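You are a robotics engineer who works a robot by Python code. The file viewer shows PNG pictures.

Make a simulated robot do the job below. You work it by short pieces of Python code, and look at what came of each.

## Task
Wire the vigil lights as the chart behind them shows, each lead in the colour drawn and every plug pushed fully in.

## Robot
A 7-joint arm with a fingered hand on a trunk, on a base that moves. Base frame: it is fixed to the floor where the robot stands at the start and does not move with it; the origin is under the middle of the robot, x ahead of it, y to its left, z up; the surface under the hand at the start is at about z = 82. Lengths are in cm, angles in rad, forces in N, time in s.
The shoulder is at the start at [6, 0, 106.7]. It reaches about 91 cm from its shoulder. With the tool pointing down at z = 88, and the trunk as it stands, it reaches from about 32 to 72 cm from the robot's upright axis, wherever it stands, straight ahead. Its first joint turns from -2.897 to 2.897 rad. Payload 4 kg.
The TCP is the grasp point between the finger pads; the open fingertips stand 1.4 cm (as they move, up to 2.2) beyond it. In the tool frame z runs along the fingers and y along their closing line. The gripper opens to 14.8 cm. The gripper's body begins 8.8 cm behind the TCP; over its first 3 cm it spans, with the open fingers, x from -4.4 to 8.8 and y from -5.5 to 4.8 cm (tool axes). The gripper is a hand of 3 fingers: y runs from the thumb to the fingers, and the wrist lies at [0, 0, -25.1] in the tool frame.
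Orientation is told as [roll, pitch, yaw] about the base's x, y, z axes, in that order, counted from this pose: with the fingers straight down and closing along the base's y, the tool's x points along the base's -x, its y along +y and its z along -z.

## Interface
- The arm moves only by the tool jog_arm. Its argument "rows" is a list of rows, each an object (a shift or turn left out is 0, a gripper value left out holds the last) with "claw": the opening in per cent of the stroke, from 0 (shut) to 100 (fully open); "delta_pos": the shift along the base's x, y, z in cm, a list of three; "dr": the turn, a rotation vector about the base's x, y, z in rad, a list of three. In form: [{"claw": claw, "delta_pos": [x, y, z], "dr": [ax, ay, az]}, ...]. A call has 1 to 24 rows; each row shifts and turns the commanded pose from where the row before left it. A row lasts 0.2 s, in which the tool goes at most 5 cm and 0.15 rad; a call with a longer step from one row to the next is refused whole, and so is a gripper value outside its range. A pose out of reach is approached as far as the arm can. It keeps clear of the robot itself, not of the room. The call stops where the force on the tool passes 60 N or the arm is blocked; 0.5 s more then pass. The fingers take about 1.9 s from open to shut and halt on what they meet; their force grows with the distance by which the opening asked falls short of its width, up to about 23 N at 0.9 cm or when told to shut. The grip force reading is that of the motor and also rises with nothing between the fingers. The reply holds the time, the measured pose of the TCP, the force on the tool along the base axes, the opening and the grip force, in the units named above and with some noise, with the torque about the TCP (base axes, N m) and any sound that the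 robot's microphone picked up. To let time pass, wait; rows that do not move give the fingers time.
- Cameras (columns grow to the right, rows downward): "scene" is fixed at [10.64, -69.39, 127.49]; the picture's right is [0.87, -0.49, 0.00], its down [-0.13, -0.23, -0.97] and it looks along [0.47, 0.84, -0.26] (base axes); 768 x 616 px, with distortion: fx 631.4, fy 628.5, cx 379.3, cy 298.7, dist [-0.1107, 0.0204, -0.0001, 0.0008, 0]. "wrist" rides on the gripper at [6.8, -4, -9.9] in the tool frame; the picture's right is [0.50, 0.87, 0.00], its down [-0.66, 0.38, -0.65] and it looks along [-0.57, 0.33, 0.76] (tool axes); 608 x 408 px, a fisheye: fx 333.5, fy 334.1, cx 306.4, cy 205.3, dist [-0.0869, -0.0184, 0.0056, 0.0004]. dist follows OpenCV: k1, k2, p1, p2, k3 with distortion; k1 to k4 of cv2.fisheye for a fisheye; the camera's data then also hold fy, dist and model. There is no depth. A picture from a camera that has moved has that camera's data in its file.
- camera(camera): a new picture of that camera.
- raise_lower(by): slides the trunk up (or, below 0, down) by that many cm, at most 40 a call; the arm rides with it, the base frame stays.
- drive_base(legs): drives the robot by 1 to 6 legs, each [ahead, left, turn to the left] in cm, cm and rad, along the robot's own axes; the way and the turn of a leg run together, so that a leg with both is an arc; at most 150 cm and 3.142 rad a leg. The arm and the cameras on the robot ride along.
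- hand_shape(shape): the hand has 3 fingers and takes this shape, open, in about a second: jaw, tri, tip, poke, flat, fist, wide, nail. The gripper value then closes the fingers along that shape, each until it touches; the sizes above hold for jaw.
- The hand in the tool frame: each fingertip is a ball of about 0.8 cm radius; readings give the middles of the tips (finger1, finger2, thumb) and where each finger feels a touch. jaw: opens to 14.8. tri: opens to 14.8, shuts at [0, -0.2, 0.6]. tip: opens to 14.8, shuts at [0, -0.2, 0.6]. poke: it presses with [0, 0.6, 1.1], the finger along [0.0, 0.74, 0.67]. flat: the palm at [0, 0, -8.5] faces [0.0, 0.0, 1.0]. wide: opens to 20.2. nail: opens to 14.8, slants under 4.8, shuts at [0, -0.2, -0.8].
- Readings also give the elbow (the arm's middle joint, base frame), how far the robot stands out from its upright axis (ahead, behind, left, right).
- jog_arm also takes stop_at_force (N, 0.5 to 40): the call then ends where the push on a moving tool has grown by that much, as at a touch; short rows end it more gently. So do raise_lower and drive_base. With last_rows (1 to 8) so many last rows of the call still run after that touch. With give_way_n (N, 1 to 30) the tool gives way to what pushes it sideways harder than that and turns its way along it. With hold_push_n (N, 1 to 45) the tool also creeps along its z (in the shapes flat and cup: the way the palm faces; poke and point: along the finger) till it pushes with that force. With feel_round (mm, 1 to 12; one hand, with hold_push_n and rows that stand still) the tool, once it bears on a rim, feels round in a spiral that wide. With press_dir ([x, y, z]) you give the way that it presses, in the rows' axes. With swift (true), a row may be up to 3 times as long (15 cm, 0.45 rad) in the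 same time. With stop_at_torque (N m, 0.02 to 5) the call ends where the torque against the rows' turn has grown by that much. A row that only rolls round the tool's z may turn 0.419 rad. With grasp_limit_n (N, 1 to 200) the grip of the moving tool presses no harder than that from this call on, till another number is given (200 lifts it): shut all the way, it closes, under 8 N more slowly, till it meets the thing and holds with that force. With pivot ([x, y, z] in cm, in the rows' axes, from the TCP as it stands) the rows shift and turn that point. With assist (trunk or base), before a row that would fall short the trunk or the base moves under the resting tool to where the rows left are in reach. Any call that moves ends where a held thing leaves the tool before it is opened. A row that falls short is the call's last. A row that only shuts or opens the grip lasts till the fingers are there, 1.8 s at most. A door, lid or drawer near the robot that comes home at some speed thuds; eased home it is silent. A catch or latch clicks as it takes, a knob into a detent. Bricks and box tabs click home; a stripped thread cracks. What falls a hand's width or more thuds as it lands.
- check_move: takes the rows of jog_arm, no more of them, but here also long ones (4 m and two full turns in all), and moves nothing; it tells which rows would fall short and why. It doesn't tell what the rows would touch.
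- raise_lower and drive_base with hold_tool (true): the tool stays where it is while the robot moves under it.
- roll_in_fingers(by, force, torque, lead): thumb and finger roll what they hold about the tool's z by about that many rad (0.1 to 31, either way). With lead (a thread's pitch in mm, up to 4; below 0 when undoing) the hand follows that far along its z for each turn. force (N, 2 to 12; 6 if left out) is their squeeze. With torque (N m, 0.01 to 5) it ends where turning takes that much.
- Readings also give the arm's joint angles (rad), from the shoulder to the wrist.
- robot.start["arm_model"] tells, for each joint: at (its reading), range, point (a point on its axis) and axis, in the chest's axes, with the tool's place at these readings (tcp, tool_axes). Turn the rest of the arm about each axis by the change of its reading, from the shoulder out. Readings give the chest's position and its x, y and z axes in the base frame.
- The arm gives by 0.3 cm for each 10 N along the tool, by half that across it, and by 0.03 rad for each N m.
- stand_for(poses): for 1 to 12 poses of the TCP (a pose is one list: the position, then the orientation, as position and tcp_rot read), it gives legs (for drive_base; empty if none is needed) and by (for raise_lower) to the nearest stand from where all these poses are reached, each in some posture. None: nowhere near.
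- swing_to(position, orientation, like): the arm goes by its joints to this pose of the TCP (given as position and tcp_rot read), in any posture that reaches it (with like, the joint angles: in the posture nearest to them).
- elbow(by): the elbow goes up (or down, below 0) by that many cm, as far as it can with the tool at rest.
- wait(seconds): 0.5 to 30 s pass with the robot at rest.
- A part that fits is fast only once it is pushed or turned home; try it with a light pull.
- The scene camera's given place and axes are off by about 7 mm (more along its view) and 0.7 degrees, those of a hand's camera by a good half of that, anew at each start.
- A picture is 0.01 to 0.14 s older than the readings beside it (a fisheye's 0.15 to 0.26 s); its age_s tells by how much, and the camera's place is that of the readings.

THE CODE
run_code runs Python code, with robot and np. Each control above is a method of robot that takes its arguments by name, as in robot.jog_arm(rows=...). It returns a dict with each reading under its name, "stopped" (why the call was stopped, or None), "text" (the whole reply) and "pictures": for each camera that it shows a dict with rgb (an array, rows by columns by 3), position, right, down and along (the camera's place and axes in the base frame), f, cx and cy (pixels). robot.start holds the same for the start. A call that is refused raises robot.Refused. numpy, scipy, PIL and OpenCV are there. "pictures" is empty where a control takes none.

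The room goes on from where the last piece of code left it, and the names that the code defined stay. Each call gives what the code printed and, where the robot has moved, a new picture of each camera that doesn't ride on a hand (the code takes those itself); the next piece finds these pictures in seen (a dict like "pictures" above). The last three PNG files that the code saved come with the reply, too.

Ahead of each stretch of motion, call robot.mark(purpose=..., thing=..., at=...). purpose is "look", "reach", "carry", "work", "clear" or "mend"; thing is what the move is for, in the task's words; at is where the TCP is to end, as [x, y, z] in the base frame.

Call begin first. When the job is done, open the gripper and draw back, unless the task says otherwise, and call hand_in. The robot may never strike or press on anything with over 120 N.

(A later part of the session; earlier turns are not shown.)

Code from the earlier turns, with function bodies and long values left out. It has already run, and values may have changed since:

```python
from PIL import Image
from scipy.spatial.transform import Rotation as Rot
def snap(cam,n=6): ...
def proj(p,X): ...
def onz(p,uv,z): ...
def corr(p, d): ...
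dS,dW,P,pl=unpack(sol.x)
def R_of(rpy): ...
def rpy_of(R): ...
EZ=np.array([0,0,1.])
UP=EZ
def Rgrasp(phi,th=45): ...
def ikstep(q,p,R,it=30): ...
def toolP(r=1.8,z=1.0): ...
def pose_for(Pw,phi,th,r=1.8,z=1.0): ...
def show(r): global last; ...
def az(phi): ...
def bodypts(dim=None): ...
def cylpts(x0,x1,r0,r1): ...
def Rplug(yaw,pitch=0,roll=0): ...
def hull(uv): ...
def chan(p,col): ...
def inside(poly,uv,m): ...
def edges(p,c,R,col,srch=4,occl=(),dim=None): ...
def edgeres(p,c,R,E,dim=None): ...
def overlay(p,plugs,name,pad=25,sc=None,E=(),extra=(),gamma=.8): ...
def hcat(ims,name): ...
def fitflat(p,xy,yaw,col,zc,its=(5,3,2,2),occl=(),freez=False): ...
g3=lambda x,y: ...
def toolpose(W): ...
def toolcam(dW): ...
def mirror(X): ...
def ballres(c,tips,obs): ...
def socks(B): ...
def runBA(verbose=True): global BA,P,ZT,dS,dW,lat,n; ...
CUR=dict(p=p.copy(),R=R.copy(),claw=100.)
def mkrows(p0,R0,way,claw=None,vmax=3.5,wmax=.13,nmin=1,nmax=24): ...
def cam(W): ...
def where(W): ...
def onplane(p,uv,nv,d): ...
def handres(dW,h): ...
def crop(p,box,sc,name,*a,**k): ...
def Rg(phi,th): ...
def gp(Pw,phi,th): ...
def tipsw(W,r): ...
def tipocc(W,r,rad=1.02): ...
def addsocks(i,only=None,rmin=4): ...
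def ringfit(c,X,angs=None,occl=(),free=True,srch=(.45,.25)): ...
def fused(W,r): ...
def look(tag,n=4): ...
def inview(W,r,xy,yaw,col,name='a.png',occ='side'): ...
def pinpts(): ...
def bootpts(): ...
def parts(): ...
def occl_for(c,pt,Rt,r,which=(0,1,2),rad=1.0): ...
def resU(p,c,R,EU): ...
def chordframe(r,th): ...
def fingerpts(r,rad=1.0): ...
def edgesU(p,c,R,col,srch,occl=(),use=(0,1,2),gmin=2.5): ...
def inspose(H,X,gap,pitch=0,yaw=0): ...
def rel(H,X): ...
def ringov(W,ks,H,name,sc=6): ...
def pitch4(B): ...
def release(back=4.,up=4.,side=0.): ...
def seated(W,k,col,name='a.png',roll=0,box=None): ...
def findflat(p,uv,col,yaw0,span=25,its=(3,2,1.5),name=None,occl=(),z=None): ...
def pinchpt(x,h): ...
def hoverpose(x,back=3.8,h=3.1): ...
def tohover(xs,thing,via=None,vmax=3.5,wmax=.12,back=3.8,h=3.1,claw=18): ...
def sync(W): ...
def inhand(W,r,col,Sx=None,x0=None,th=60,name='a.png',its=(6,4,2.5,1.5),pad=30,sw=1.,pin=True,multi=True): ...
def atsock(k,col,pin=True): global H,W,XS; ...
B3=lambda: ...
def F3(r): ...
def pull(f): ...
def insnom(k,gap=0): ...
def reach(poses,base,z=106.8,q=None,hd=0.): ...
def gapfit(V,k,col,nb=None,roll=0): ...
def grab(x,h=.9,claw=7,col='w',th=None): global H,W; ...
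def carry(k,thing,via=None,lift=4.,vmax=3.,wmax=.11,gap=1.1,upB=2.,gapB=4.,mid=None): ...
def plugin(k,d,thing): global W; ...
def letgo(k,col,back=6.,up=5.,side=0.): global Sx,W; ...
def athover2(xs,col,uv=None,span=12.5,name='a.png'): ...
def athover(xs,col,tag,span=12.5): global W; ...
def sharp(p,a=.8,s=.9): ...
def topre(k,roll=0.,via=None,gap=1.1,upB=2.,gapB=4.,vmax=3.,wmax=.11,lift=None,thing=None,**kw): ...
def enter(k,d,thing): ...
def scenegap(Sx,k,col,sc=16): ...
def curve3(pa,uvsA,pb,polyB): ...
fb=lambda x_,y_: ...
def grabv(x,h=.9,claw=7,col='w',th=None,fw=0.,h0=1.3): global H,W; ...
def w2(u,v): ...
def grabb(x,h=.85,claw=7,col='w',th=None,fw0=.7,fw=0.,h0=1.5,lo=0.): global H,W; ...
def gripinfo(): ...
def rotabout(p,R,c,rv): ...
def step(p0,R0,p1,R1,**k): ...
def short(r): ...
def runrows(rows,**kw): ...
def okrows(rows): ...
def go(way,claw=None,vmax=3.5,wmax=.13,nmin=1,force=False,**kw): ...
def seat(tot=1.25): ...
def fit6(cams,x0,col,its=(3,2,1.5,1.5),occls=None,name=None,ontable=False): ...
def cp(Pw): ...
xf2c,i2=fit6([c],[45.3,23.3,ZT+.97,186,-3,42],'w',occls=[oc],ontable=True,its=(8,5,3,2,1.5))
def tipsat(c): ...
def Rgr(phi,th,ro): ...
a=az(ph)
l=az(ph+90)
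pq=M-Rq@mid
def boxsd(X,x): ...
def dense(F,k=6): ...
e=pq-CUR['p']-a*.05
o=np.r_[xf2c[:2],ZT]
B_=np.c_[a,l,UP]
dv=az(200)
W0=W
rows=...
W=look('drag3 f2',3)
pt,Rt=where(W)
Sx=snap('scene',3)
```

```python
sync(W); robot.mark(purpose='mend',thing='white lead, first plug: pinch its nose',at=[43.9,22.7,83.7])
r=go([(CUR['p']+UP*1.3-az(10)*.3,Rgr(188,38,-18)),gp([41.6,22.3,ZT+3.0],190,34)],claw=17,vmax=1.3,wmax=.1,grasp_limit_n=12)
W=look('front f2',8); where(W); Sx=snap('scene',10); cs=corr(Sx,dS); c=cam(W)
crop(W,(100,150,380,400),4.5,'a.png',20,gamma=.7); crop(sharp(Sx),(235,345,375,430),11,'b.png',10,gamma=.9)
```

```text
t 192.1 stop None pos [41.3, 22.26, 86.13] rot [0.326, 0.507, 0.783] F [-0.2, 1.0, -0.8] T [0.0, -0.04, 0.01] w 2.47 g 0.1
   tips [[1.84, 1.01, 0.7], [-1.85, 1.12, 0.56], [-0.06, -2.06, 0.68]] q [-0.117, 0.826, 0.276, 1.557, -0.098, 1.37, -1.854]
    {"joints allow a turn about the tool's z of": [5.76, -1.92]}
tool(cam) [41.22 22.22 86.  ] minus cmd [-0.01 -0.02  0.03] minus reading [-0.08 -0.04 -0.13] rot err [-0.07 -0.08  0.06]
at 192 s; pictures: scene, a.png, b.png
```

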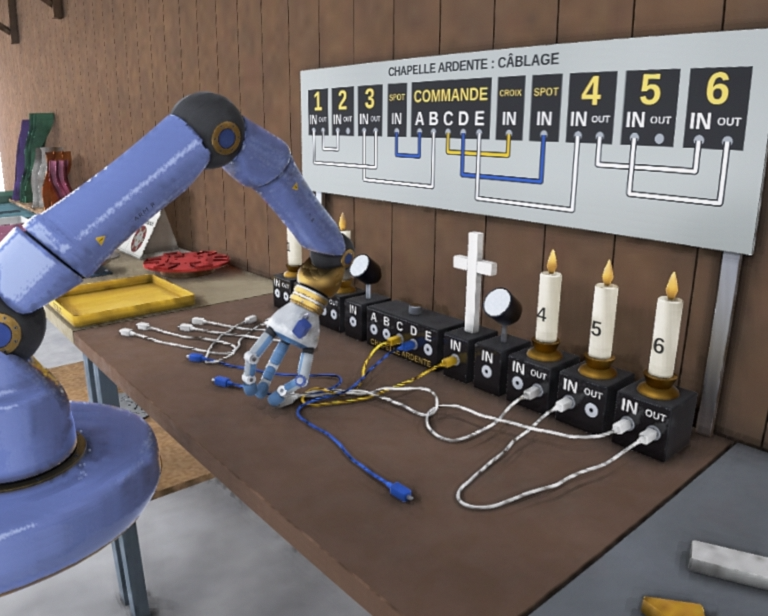

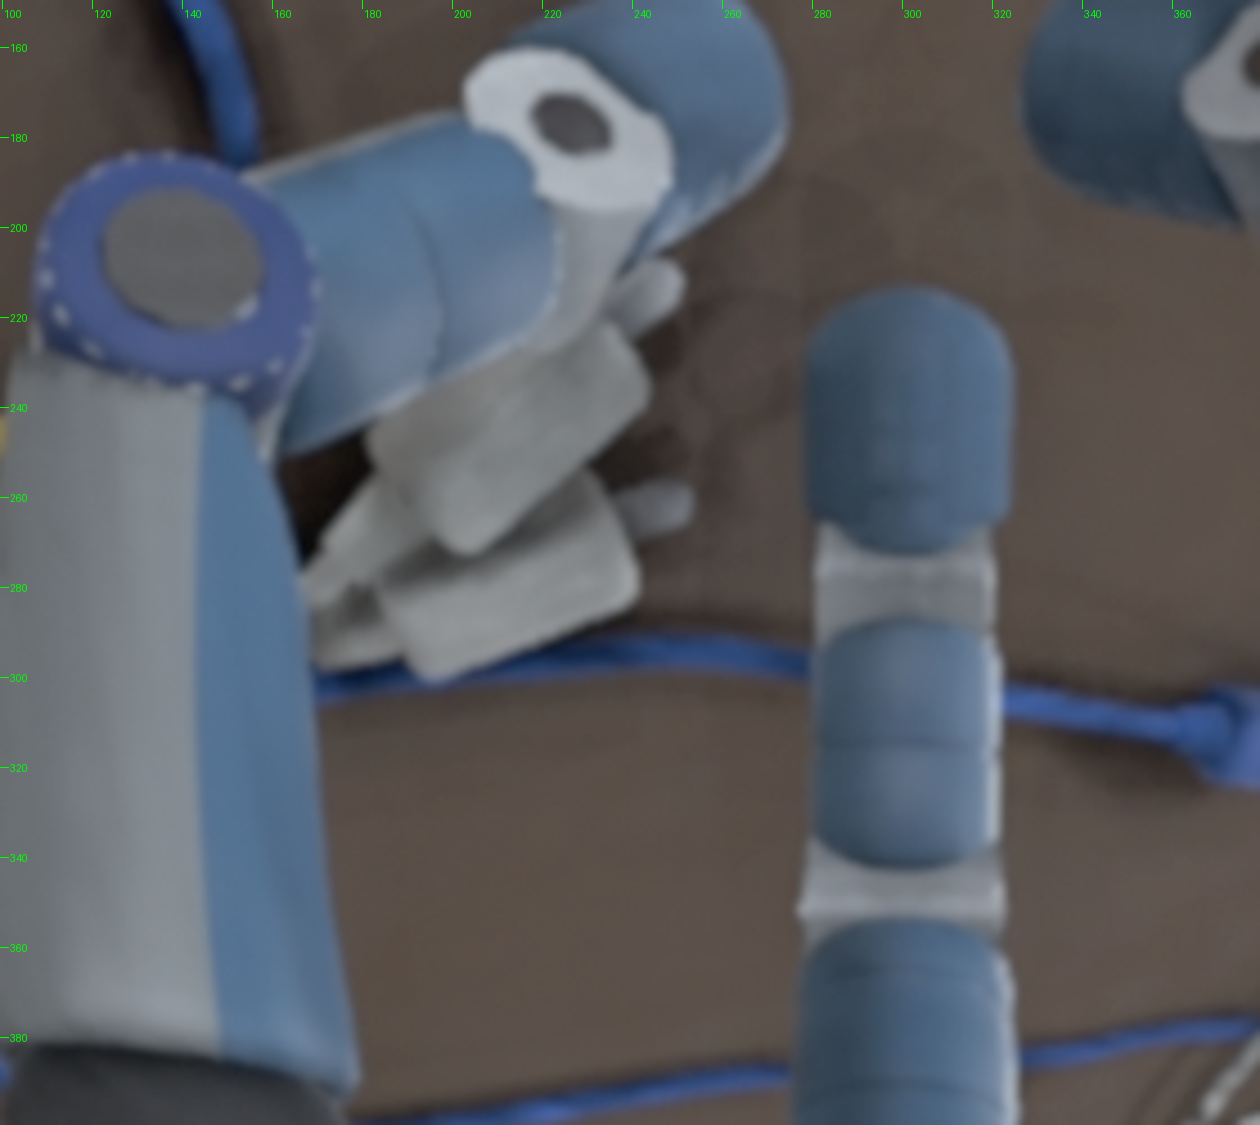

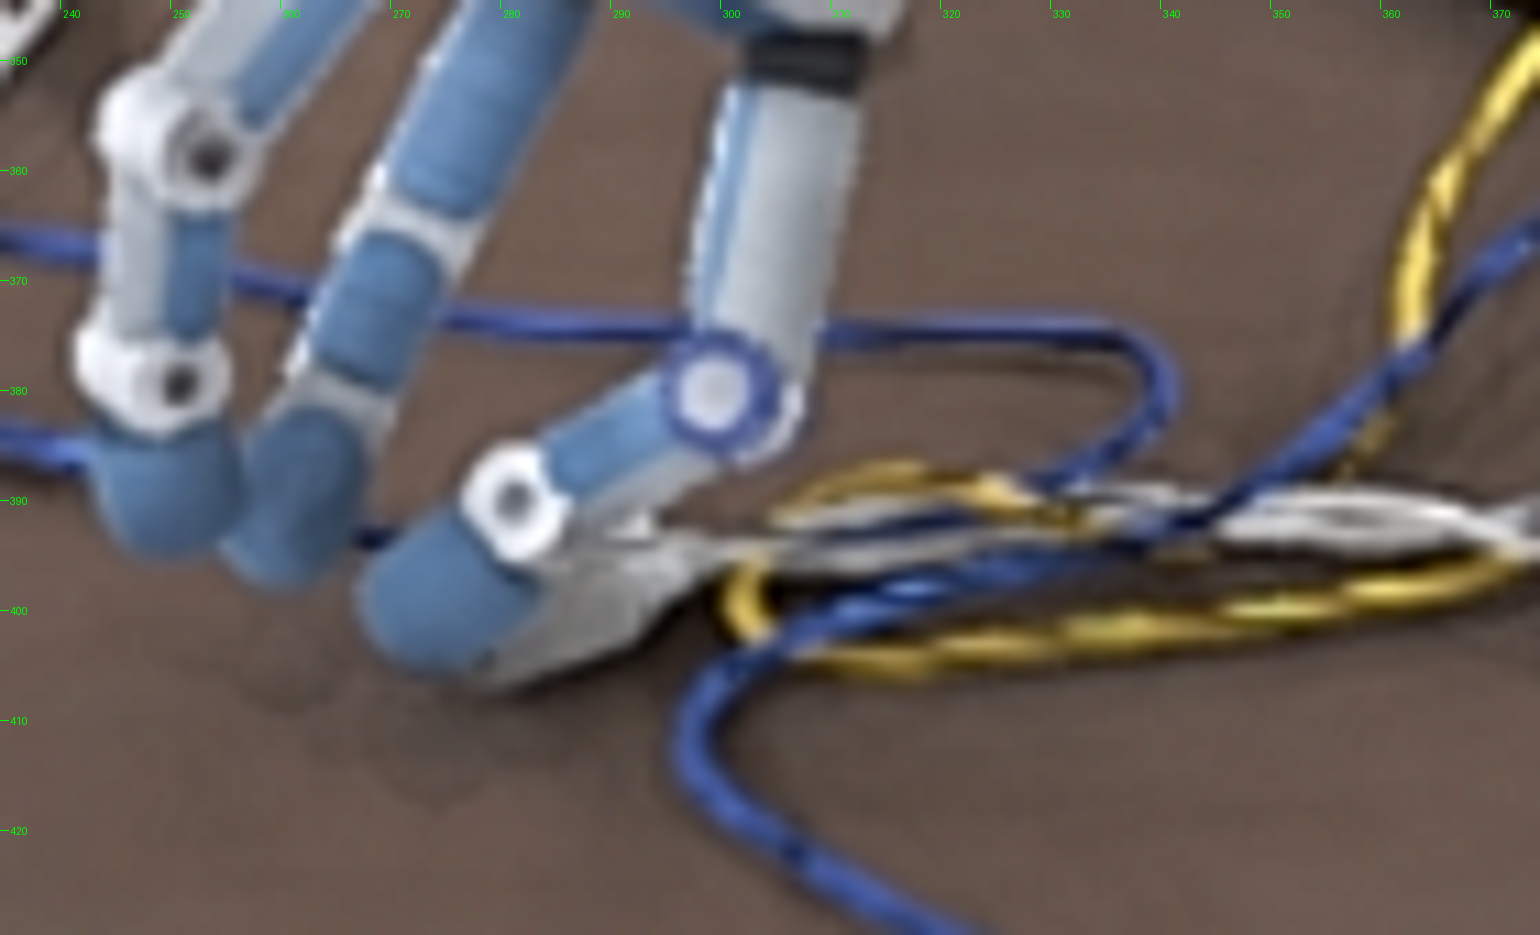

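```python
oc=occl_for(c,*toolpose(W),last)
def initfrom(c,uvpin,uvtail,zp=.85,zt=1.0,ro=0):
    A=onz(c,uvpin,ZT+zp)[0];B=onz(c,uvtail,ZT+zt)[0]; ax=(A-B)/np.linalg.norm(A-B)
    return np.r_[A-ax*2.05,np.degrees(np.arctan2(ax[1],ax[0]))%360,np.degrees(np.arcsin(ax[2])),ro]
x2=initfrom(c,(245,213),(172,275),.8,1.15,35); x1=initfrom(c,(247,262),(172,293),.68,.68,0); print(x2,x1)
xf2e,i2=fit6([c],x2,'w',occls=[oc],ontable=True,its=(5,4,3,2,1.5))
xf1e,i1=fit6([c],x1,'w',occls=[oc+[hull(proj(c,B@Rplug(*xf2e[3:]).T+xf2e[:3])) for B in parts()]],ontable=True,its=(5,4,3,2,1.5))
hcat([i2[0],i1[0]],'a.png')
```

```text
[ 44.89  23.08  82.94 183.83  -4.38  35.  ] [ 46.04  24.89  82.67 165.97   0.     0.  ]
fit6 [ 44.86  23.15   0.93 184.03  -5.21 -68.09] score 73/102
fit6 [ 45.97  24.79   0.77 165.07   0.63  10.8 ] score 68/90
at 192 s; pictures: a.png
```

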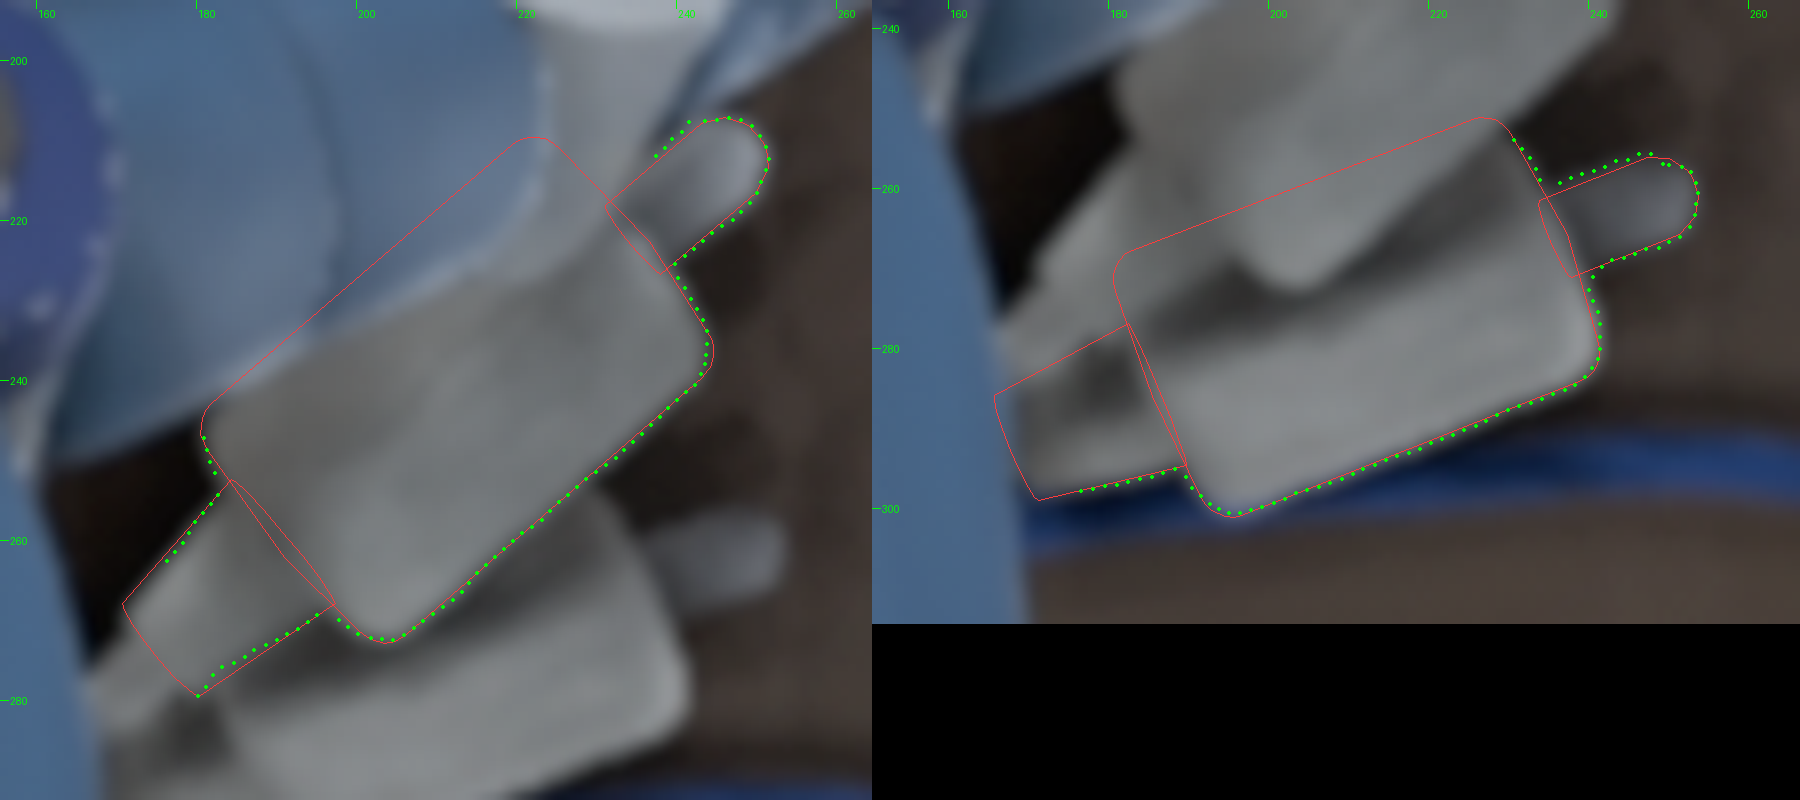

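```python
F1r=np.array([-np.sqrt(3)/2,.5,0]);F2r=np.cross(EZ,F1r)
def Rrev(phi,th):
    a=az(phi);t=np.radians(th); z=a*np.sin(t)-UP*np.cos(t);e1=a*np.cos(t)+UP*np.sin(t)
    return np.c_[e1,np.cross(z,e1),z]@np.c_[F1r,F2r,EZ].T
def gpr(Pw,phi,th,c):
    T=tipsat(c); R=Rrev(phi,th); return np.array(Pw,float)-R@((T[0]+T[2])/2),R
o=np.r_[xf2e[:2],ZT]; a=az(184); l=az(274)
reach([('start',gpr(o+a*4.2+UP*2.5,4,41,15)),('pinch',gpr(o+a*.8+UP*.9,4,41,15)),('pull',gpr([38,15,ZT+1],40,38,10)),('mid',gp([38,16,ZT+6],200,10)),('regrip',gp([39.5,16.3,ZT+.9],220,55))],[-7.7,9.03])
robot.mark(purpose='mend',thing='white lead, first plug: make room to pinch its nose',at=(CUR['p']+[-7,0,0]).tolist())
r=show(robot.drive_base(legs=[[-7,0,0]])); print(r['robot x, y, heading'],r['chest position'])
W=look('backed'); sync(W)
r=go([(CUR['p']+[2.5,.2,2.2],Rot.from_rotvec(.45*Rot.from_matrix(Rrev(4,41)@CUR['R'].T).as_rotvec()).as_matrix()@CUR['R']),gpr(o+a*4.4+UP*2.0,4,41,15)],claw=15,vmax=2.5,wmax=.13)
W=look('rev f2',6); where(W); Sx=snap('scene',6); cs=corr(Sx,dS); c=cam(W)
Image.fromarray(W['rgb']).resize((1520,1020),Image.BICUBIC).save('a.png'); crop(sharp(Sx),(200,320,375,440),9,'b.png',10,gamma=.9)
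```

```text
start [-0.51  0.47 -0.06  2.45  0.48 -0.5  -1.17] 
  pinch [-0.47  0.56 -0.06  2.34  0.44 -0.48 -1.16] 
  pull  [ 0.37  0.5   0.25  2.48 -0.96 -0.46 -0.92] 
  mid   [-0.6   0.55 -0.52  1.9  -2.86 -0.95  0.64] 
  regrip [-0.7   1.35 -0.78  1.03 -2.86 -1.82  0.37] 
t 193.3 stop None pos [34.16, 22.37, 86.03] rot [0.325, 0.504, 0.783] F [0.0, 0.1, 0.0] T [-0.02, 0.0, -0.04] w 2.47 g 0.1
   tips [[1.84, 1.01, 0.7], [-1.85, 1.12, 0.56], [-0.06, -2.06, 0.68]] q [-0.117, 0.826, 0.276, 1.555, -0.096, 1.37, -1.855]
[-7.85, 9.15, 0.002] [-7.78, 8.96, 106.52]
t 196.7 stop None pos [40.91, 22.86, 85.14] rot [0.405, -0.607, -0.583] F [-0.4, 0.1, -0.2] T [-0.03, -0.02, 0.01] w 2.21 g 0.0
   tips [[1.77, 0.9, 0.66], [-1.68, 1.01, 0.55], [-0.07, -1.91, 0.7]] q [-0.553, 0.478, -0.105, 2.45, 0.471, -0.499, -1.138]
    {"joints allow a turn about the tool's z of": [5.934, -4.363]}
tool(cam) [40.78 22.83 85.05] minus cmd [-0.03 -0.03 -0.02] minus reading [-0.13 -0.03 -0.09] rot err [-0.24 -0.07 -0.12]
at 197 s; pictures: scene, a.png, b.png
```

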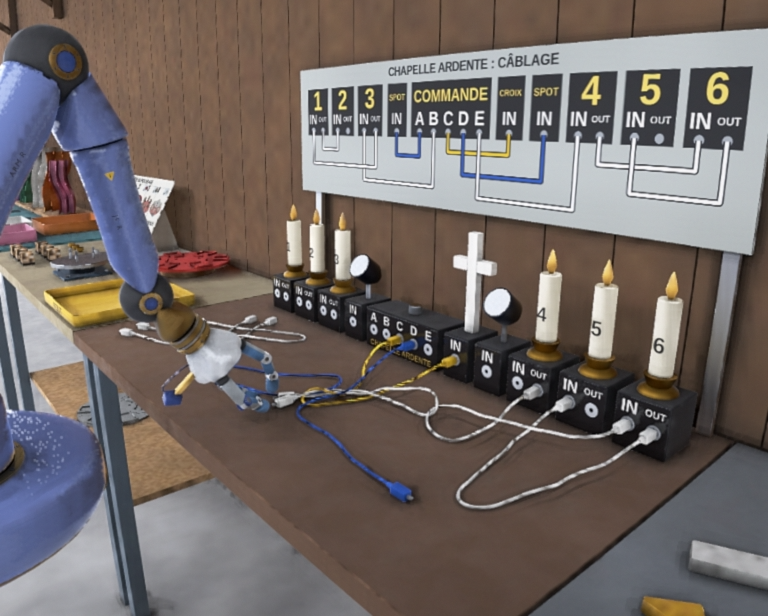

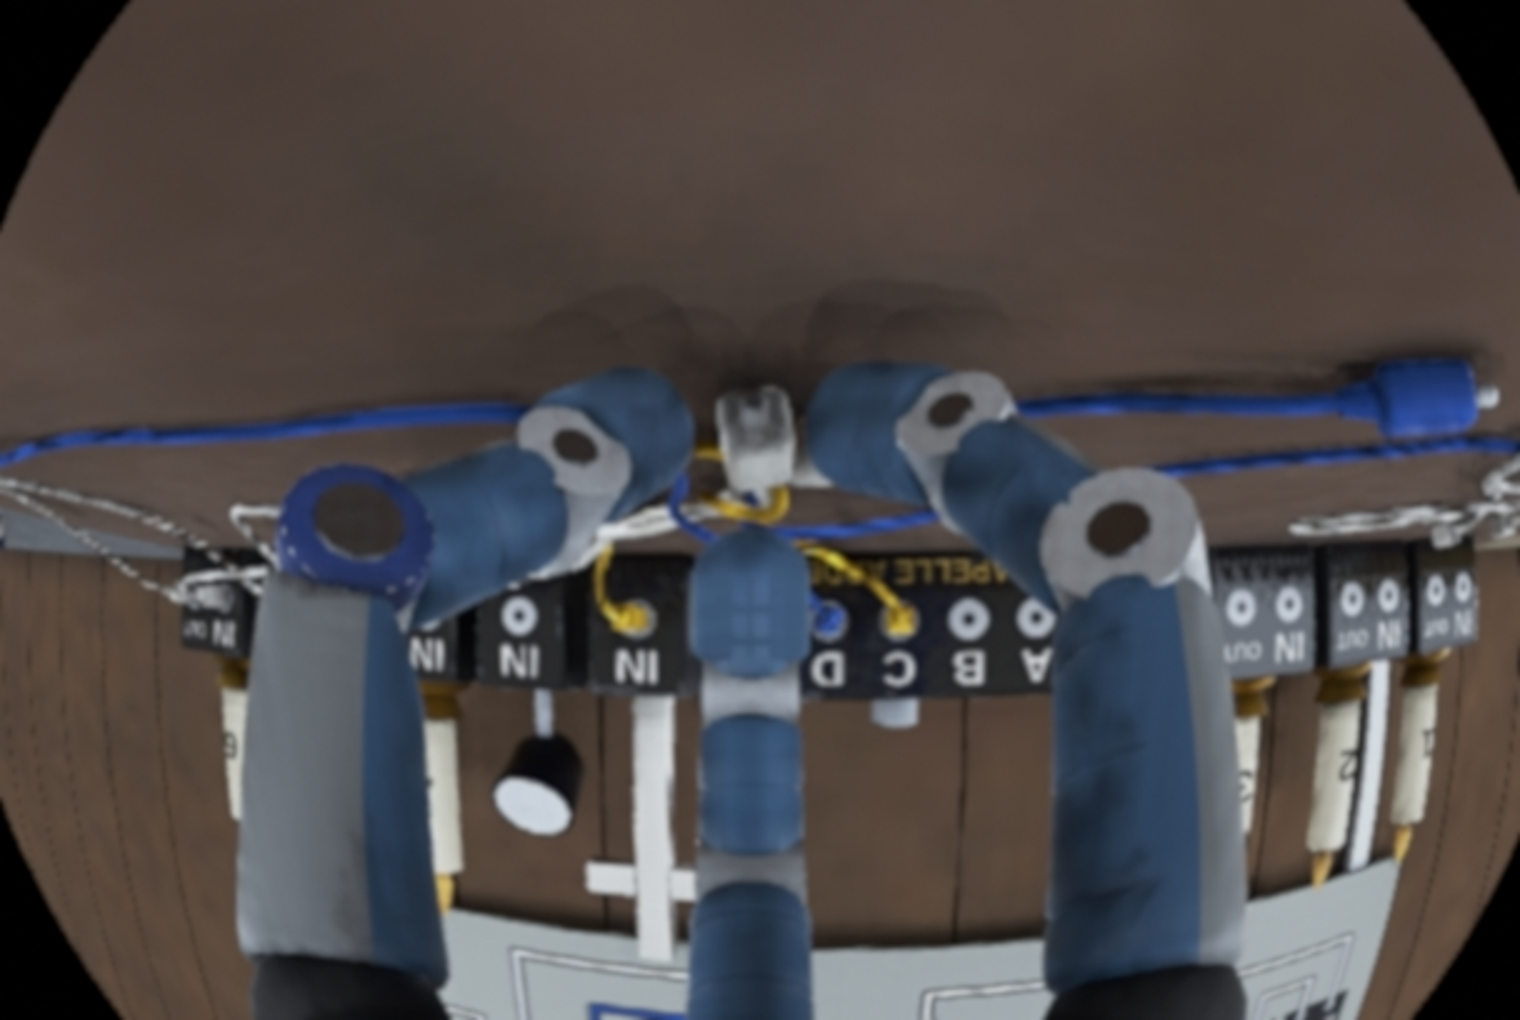

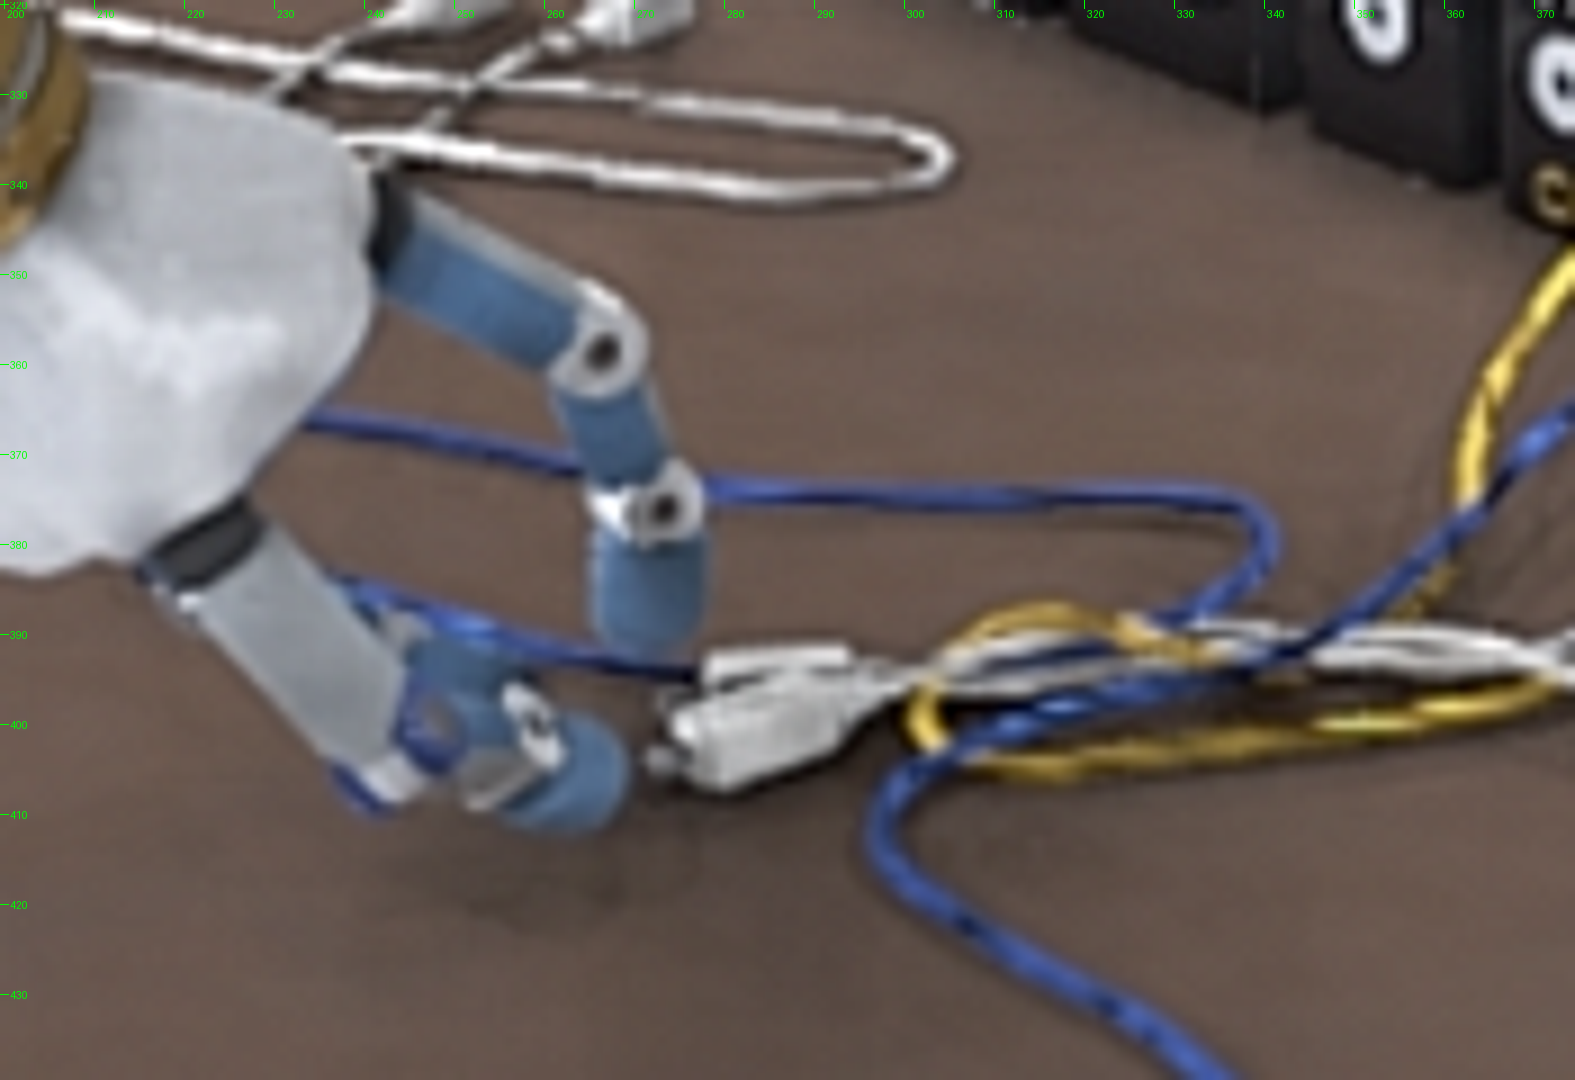

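```python
oc=occl_for(c,*toolpose(W),last)
x2=xf2e.copy(); x2[5]=22
xt,i2=fit6([c,cs],x2,'w',occls=[oc,()],ontable=True,its=(3,2,1.5),name='c.png')
sync(W); o=np.r_[xf2e[:2]*.6+xt[:2]*.4,ZT]; th=42
seq=[(3.7,0,1.35,15),(3.0,0,.98,15),(2.3,0,.92,15),(1.75,0,.92,15),(1.4,-.05,.92,15),(1.15,-.3,.92,19),(.95,-.42,.92,21),(.8,-.2,.92,17.5),(.7,0,.9,14.5),(.7,0,.9,14.5)]
rows=[];p0,R0=CUR['p'],CUR['R']
for al,la,h,cl in seq:
    p1,R1=gpr(o+a*al+l*la+UP*h,4,th,cl); rows.append(step(p0,R0,p1,R1,claw=cl)); p0,R0=p1,R1
robot.mark(purpose='mend',thing='white lead, first plug: pinch its nose',at=p0.tolist())
if okrows(rows):
    r=runrows(rows); W=look('wedge f2',4); pt,Rt=where(W); Sx=snap('scene',6)
    print('tips',[(pt+Rt@np.array(t)-o)@np.c_[a,l,UP] for t in last['fingertips']])
    crop(W,(200,110,410,270),6,'a.png',20,gamma=.7); crop(sharp(Sx),(235,345,375,430),11,'b.png',10,gamma=.9)
```

```text
fit6 [ 45.17  23.16   0.87 182.38  -5.23  16.59] score 79/137
t 199.2 stop None pos [44.66, 23.23, 83.92] rot [0.425, -0.615, -0.593] F [-0.3, 0.4, 0.5] T [0.02, -0.05, 0.0] w 2.28 g 5.9
   tips [[1.05, 0.8, 0.27], [-0.94, 0.5, 0.21], [-0.01, -1.65, 0.38]] q [-0.476, 0.562, -0.072, 2.335, 0.431, -0.49, -1.141]
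    {'touch': [[0.81, 0.32, 0.26], [-0.79, -0.06, 0.99], [0.25, -1.06, 0.38]], "joints allow a turn about the tool's z of": [5.934, -4.363]}
tool(cam) [44.61 23.23 83.88] minus cmd [ 0.02  0.12 -0.08] minus reading [-0.05  0.   -0.04] rot err [ 0.12  0.07 -0.07]
tips [array([ 0.57, -1.33,  1.36]), array([-0.56, -0.07,  2.45]), array([0.73, 1.32, 1.07])]
at 199 s; pictures: scene, c.png, a.png, b.png
```

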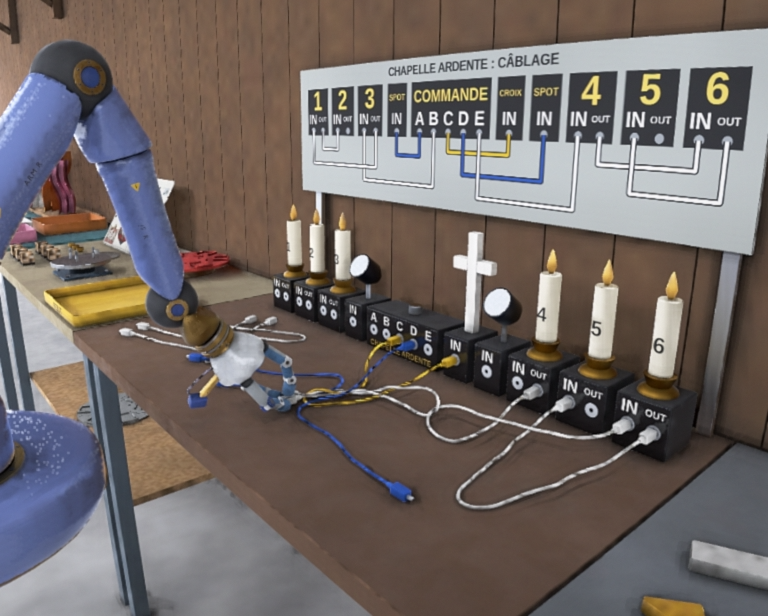

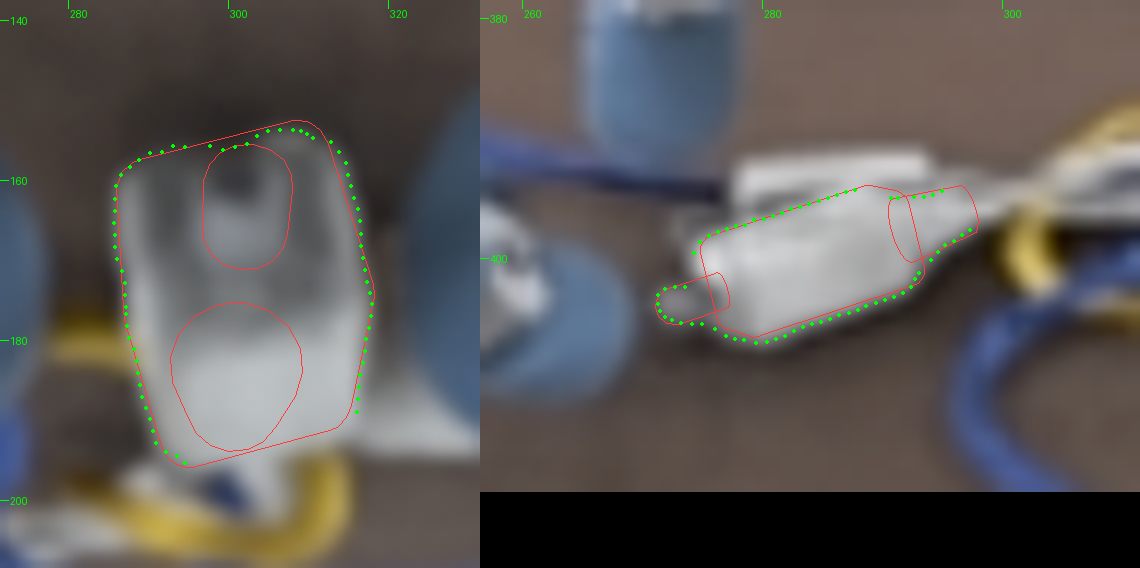

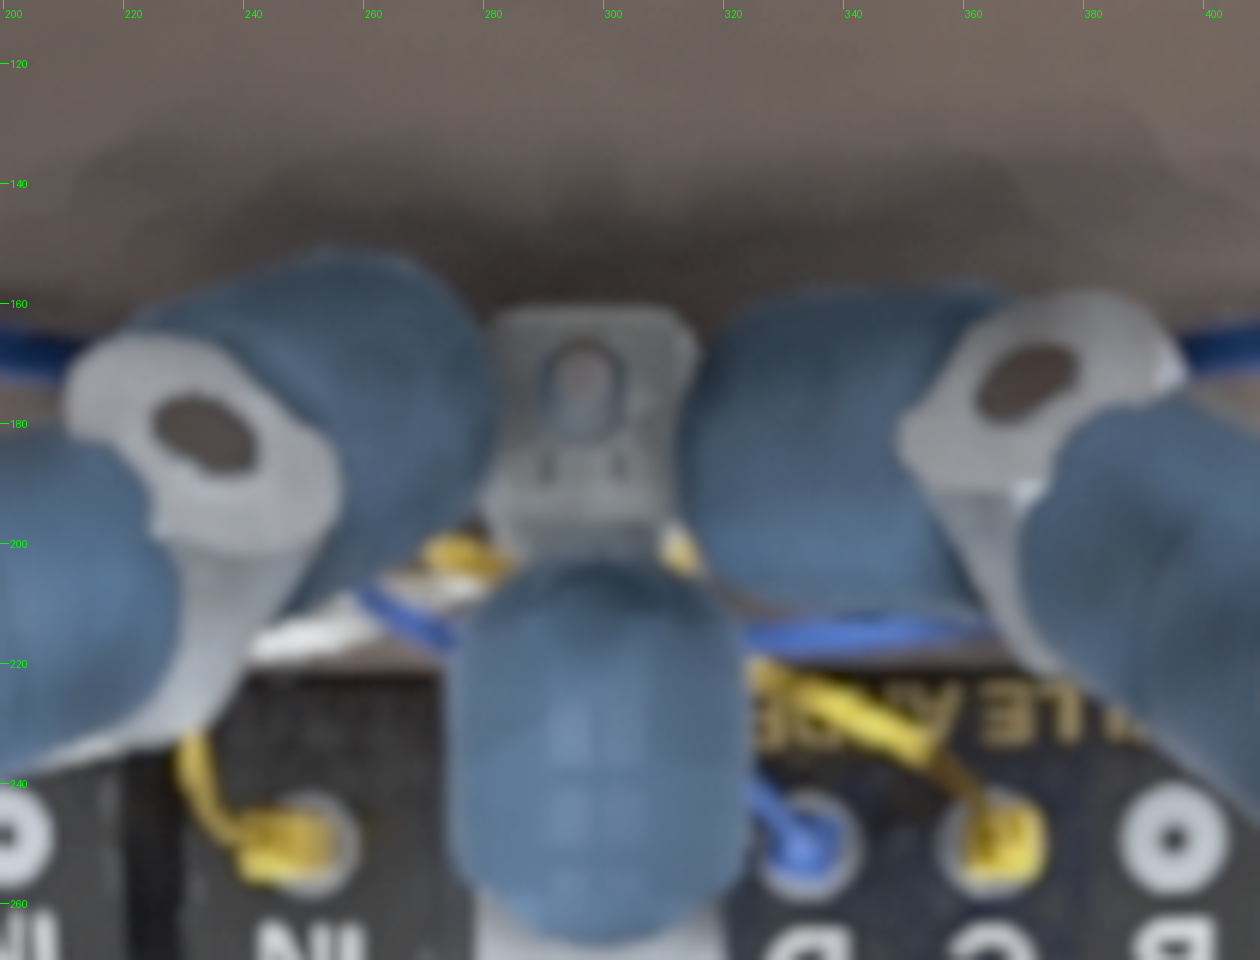

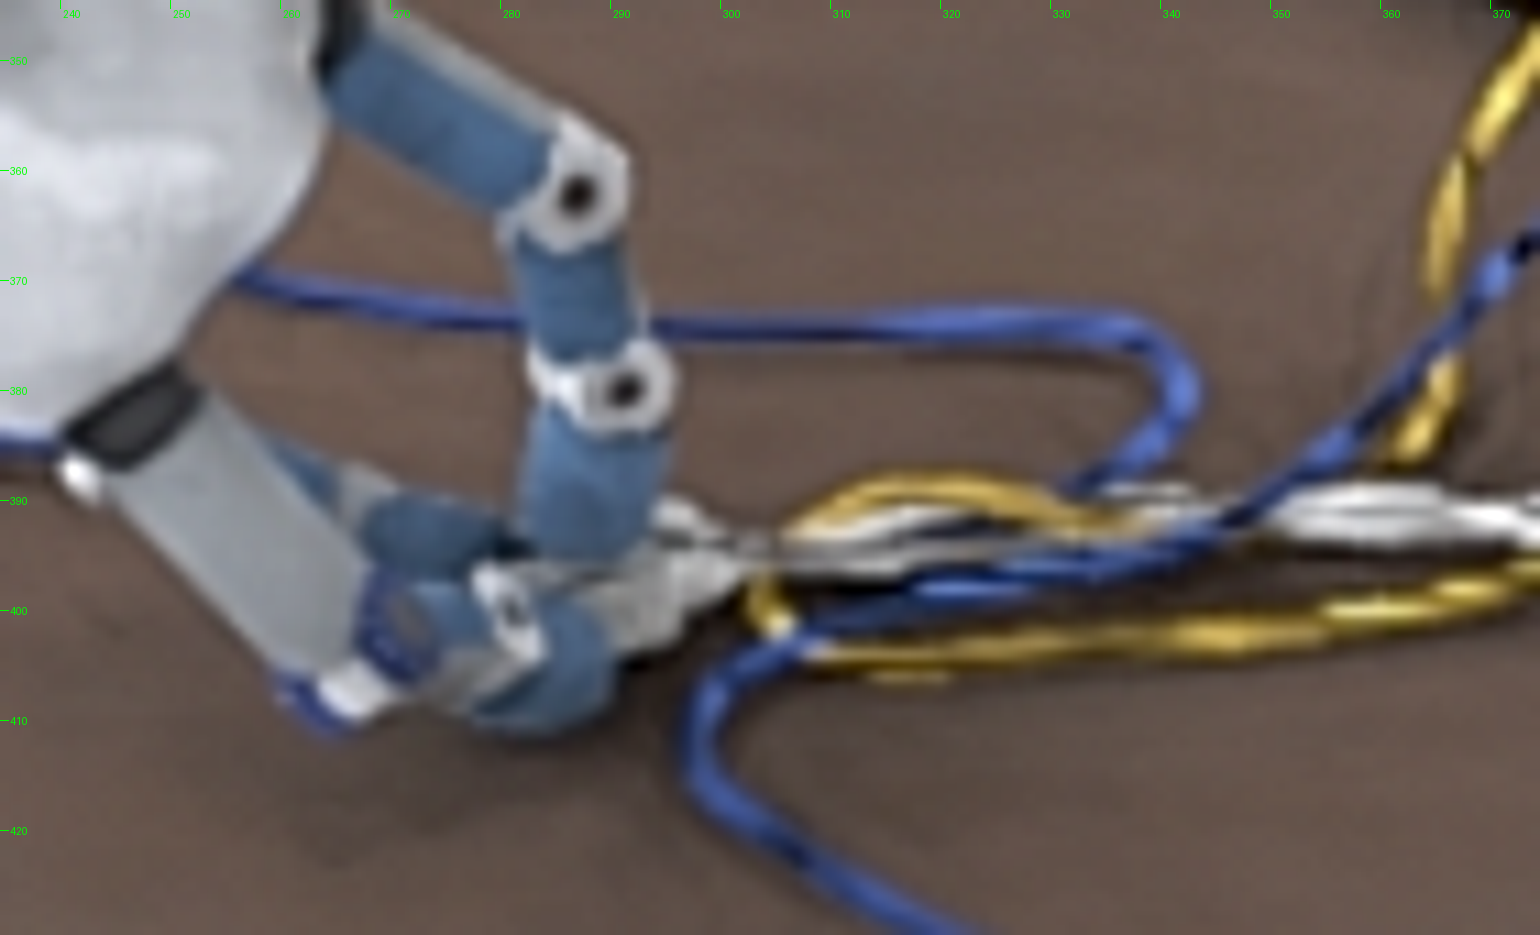

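```python
W=look('wedge f2 b',6); c=cam(W); Sx=snap('scene',10); cs=corr(Sx,dS); pt,Rt=toolpose(W)
xt2,i2=fit6([c,cs],[45.3,23.2,ZT+.95,183,-2,0],'w',occls=[occl_for(c,pt,Rt,last,(0,1,2),.9),occl_for(cs,pt,Rt,last)],its=(3,2,1.5),name='c.png')
Rp=Rplug(*xt2[3:]); print([Rp.T@(pt+Rt@np.array(t)-xt2[:3]) for t in last['fingertips']],[Rp.T@(pt+Rt@np.array(t)-xt2[:3]) for t in last['touch']])
```

```text
fit6 [ 46.09  23.26   0.82 183.12  -2.09  -0.07] score 47/72
[array([ 1.67, -1.27,  0.6 ]), array([ 0.49, -0.03,  1.65]), array([1.8 , 1.38, 0.31])] [array([ 1.7 , -0.74,  0.58]), array([0.3 , 0.37, 0.79]), array([1.76, 0.74, 0.36])]
at 199 s; pictures: c.png
```

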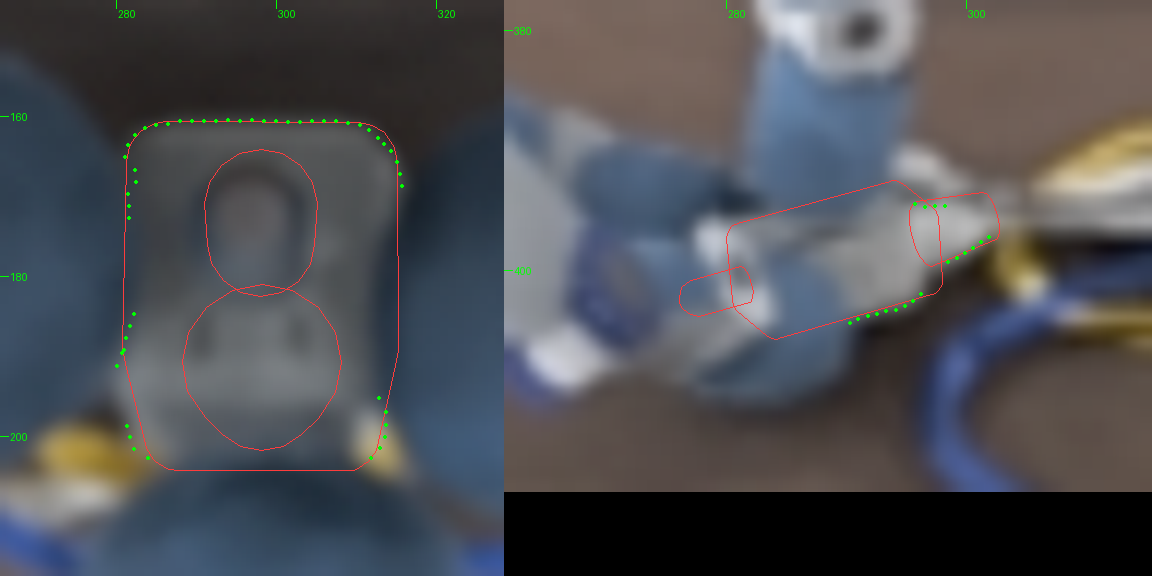

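```python
sync(W); pt,Rt=toolpose(W); m0=pt+Rt@((np.array(last['fingertips'][0])+np.array(last['fingertips'][2]))/2); print(m0-[0,0,ZT])
piv=np.array([49.9,23.8,m0[2]]); rows=[];p0,R0=CUR['p'],CUR['R']
for ang,ex,up in ((3,.05,.08),(8,.15,.15),(14,.3,.15),(19,.42,.1),(21,.5,.03)):
    p1,R1=rotabout(CUR['p'],CUR['R'],piv,UP*np.radians(ang)); p1=p1+az(186.6+ang)*ex+UP*up; rows.append(step(p0,R0,p1,R1)); p0,R0=p1,R1
if okrows(rows):
    r=runrows(rows); W=look('swing f2',4); pt,Rt=where(W); Sx=snap('scene',8)
    crop(W,(200,110,410,270),6,'a.png',20,gamma=.7); crop(sharp(Sx),(235,345,375,430),11,'b.png',10,gamma=.9)
```

```text
[44.34 23.11  1.21]
t 201.1 stop stopped in row 5: the held thing left the tool; the commanded pose is now the measured one pos [44.77, 21.04, 83.97] rot [0.428, -0.618, -0.226] F [-0.5, 0.2, 0.3] T [-0.04, 0.03, -0.02] w 2.14 g 0.1
   tips [[1.57, 0.99, 0.64], [-1.69, 0.92, 0.6], [-0.07, -1.85, 0.5]] q [-0.038, 0.557, 0.127, 2.36, -0.307, -0.496, -1.037]
    {'touch': [None, None, [0.55, -2.0, 1.54]], "joints allow a turn about the tool's z of": [6.283, -3.84], 'stopped in row 5': 'the held thing left the tool; the commanded pose is now the measured one'}
TEXT ['touch: [-, -, [0.55, -2.0, 1.54]]', "joints allow a turn about the tool's z of: [6.283, -3.84]", 'stopped in row 5: the held thing left the tool; the commanded pose is now the measured one']
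tool(cam) [44.69 21.04 84.  ] minus cmd [-0.08  0.    0.03] minus reading [-0.08  0.    0.03] rot err [-0.15 -0.16  0.05]
at 201 s; pictures: scene, a.png, b.png
```

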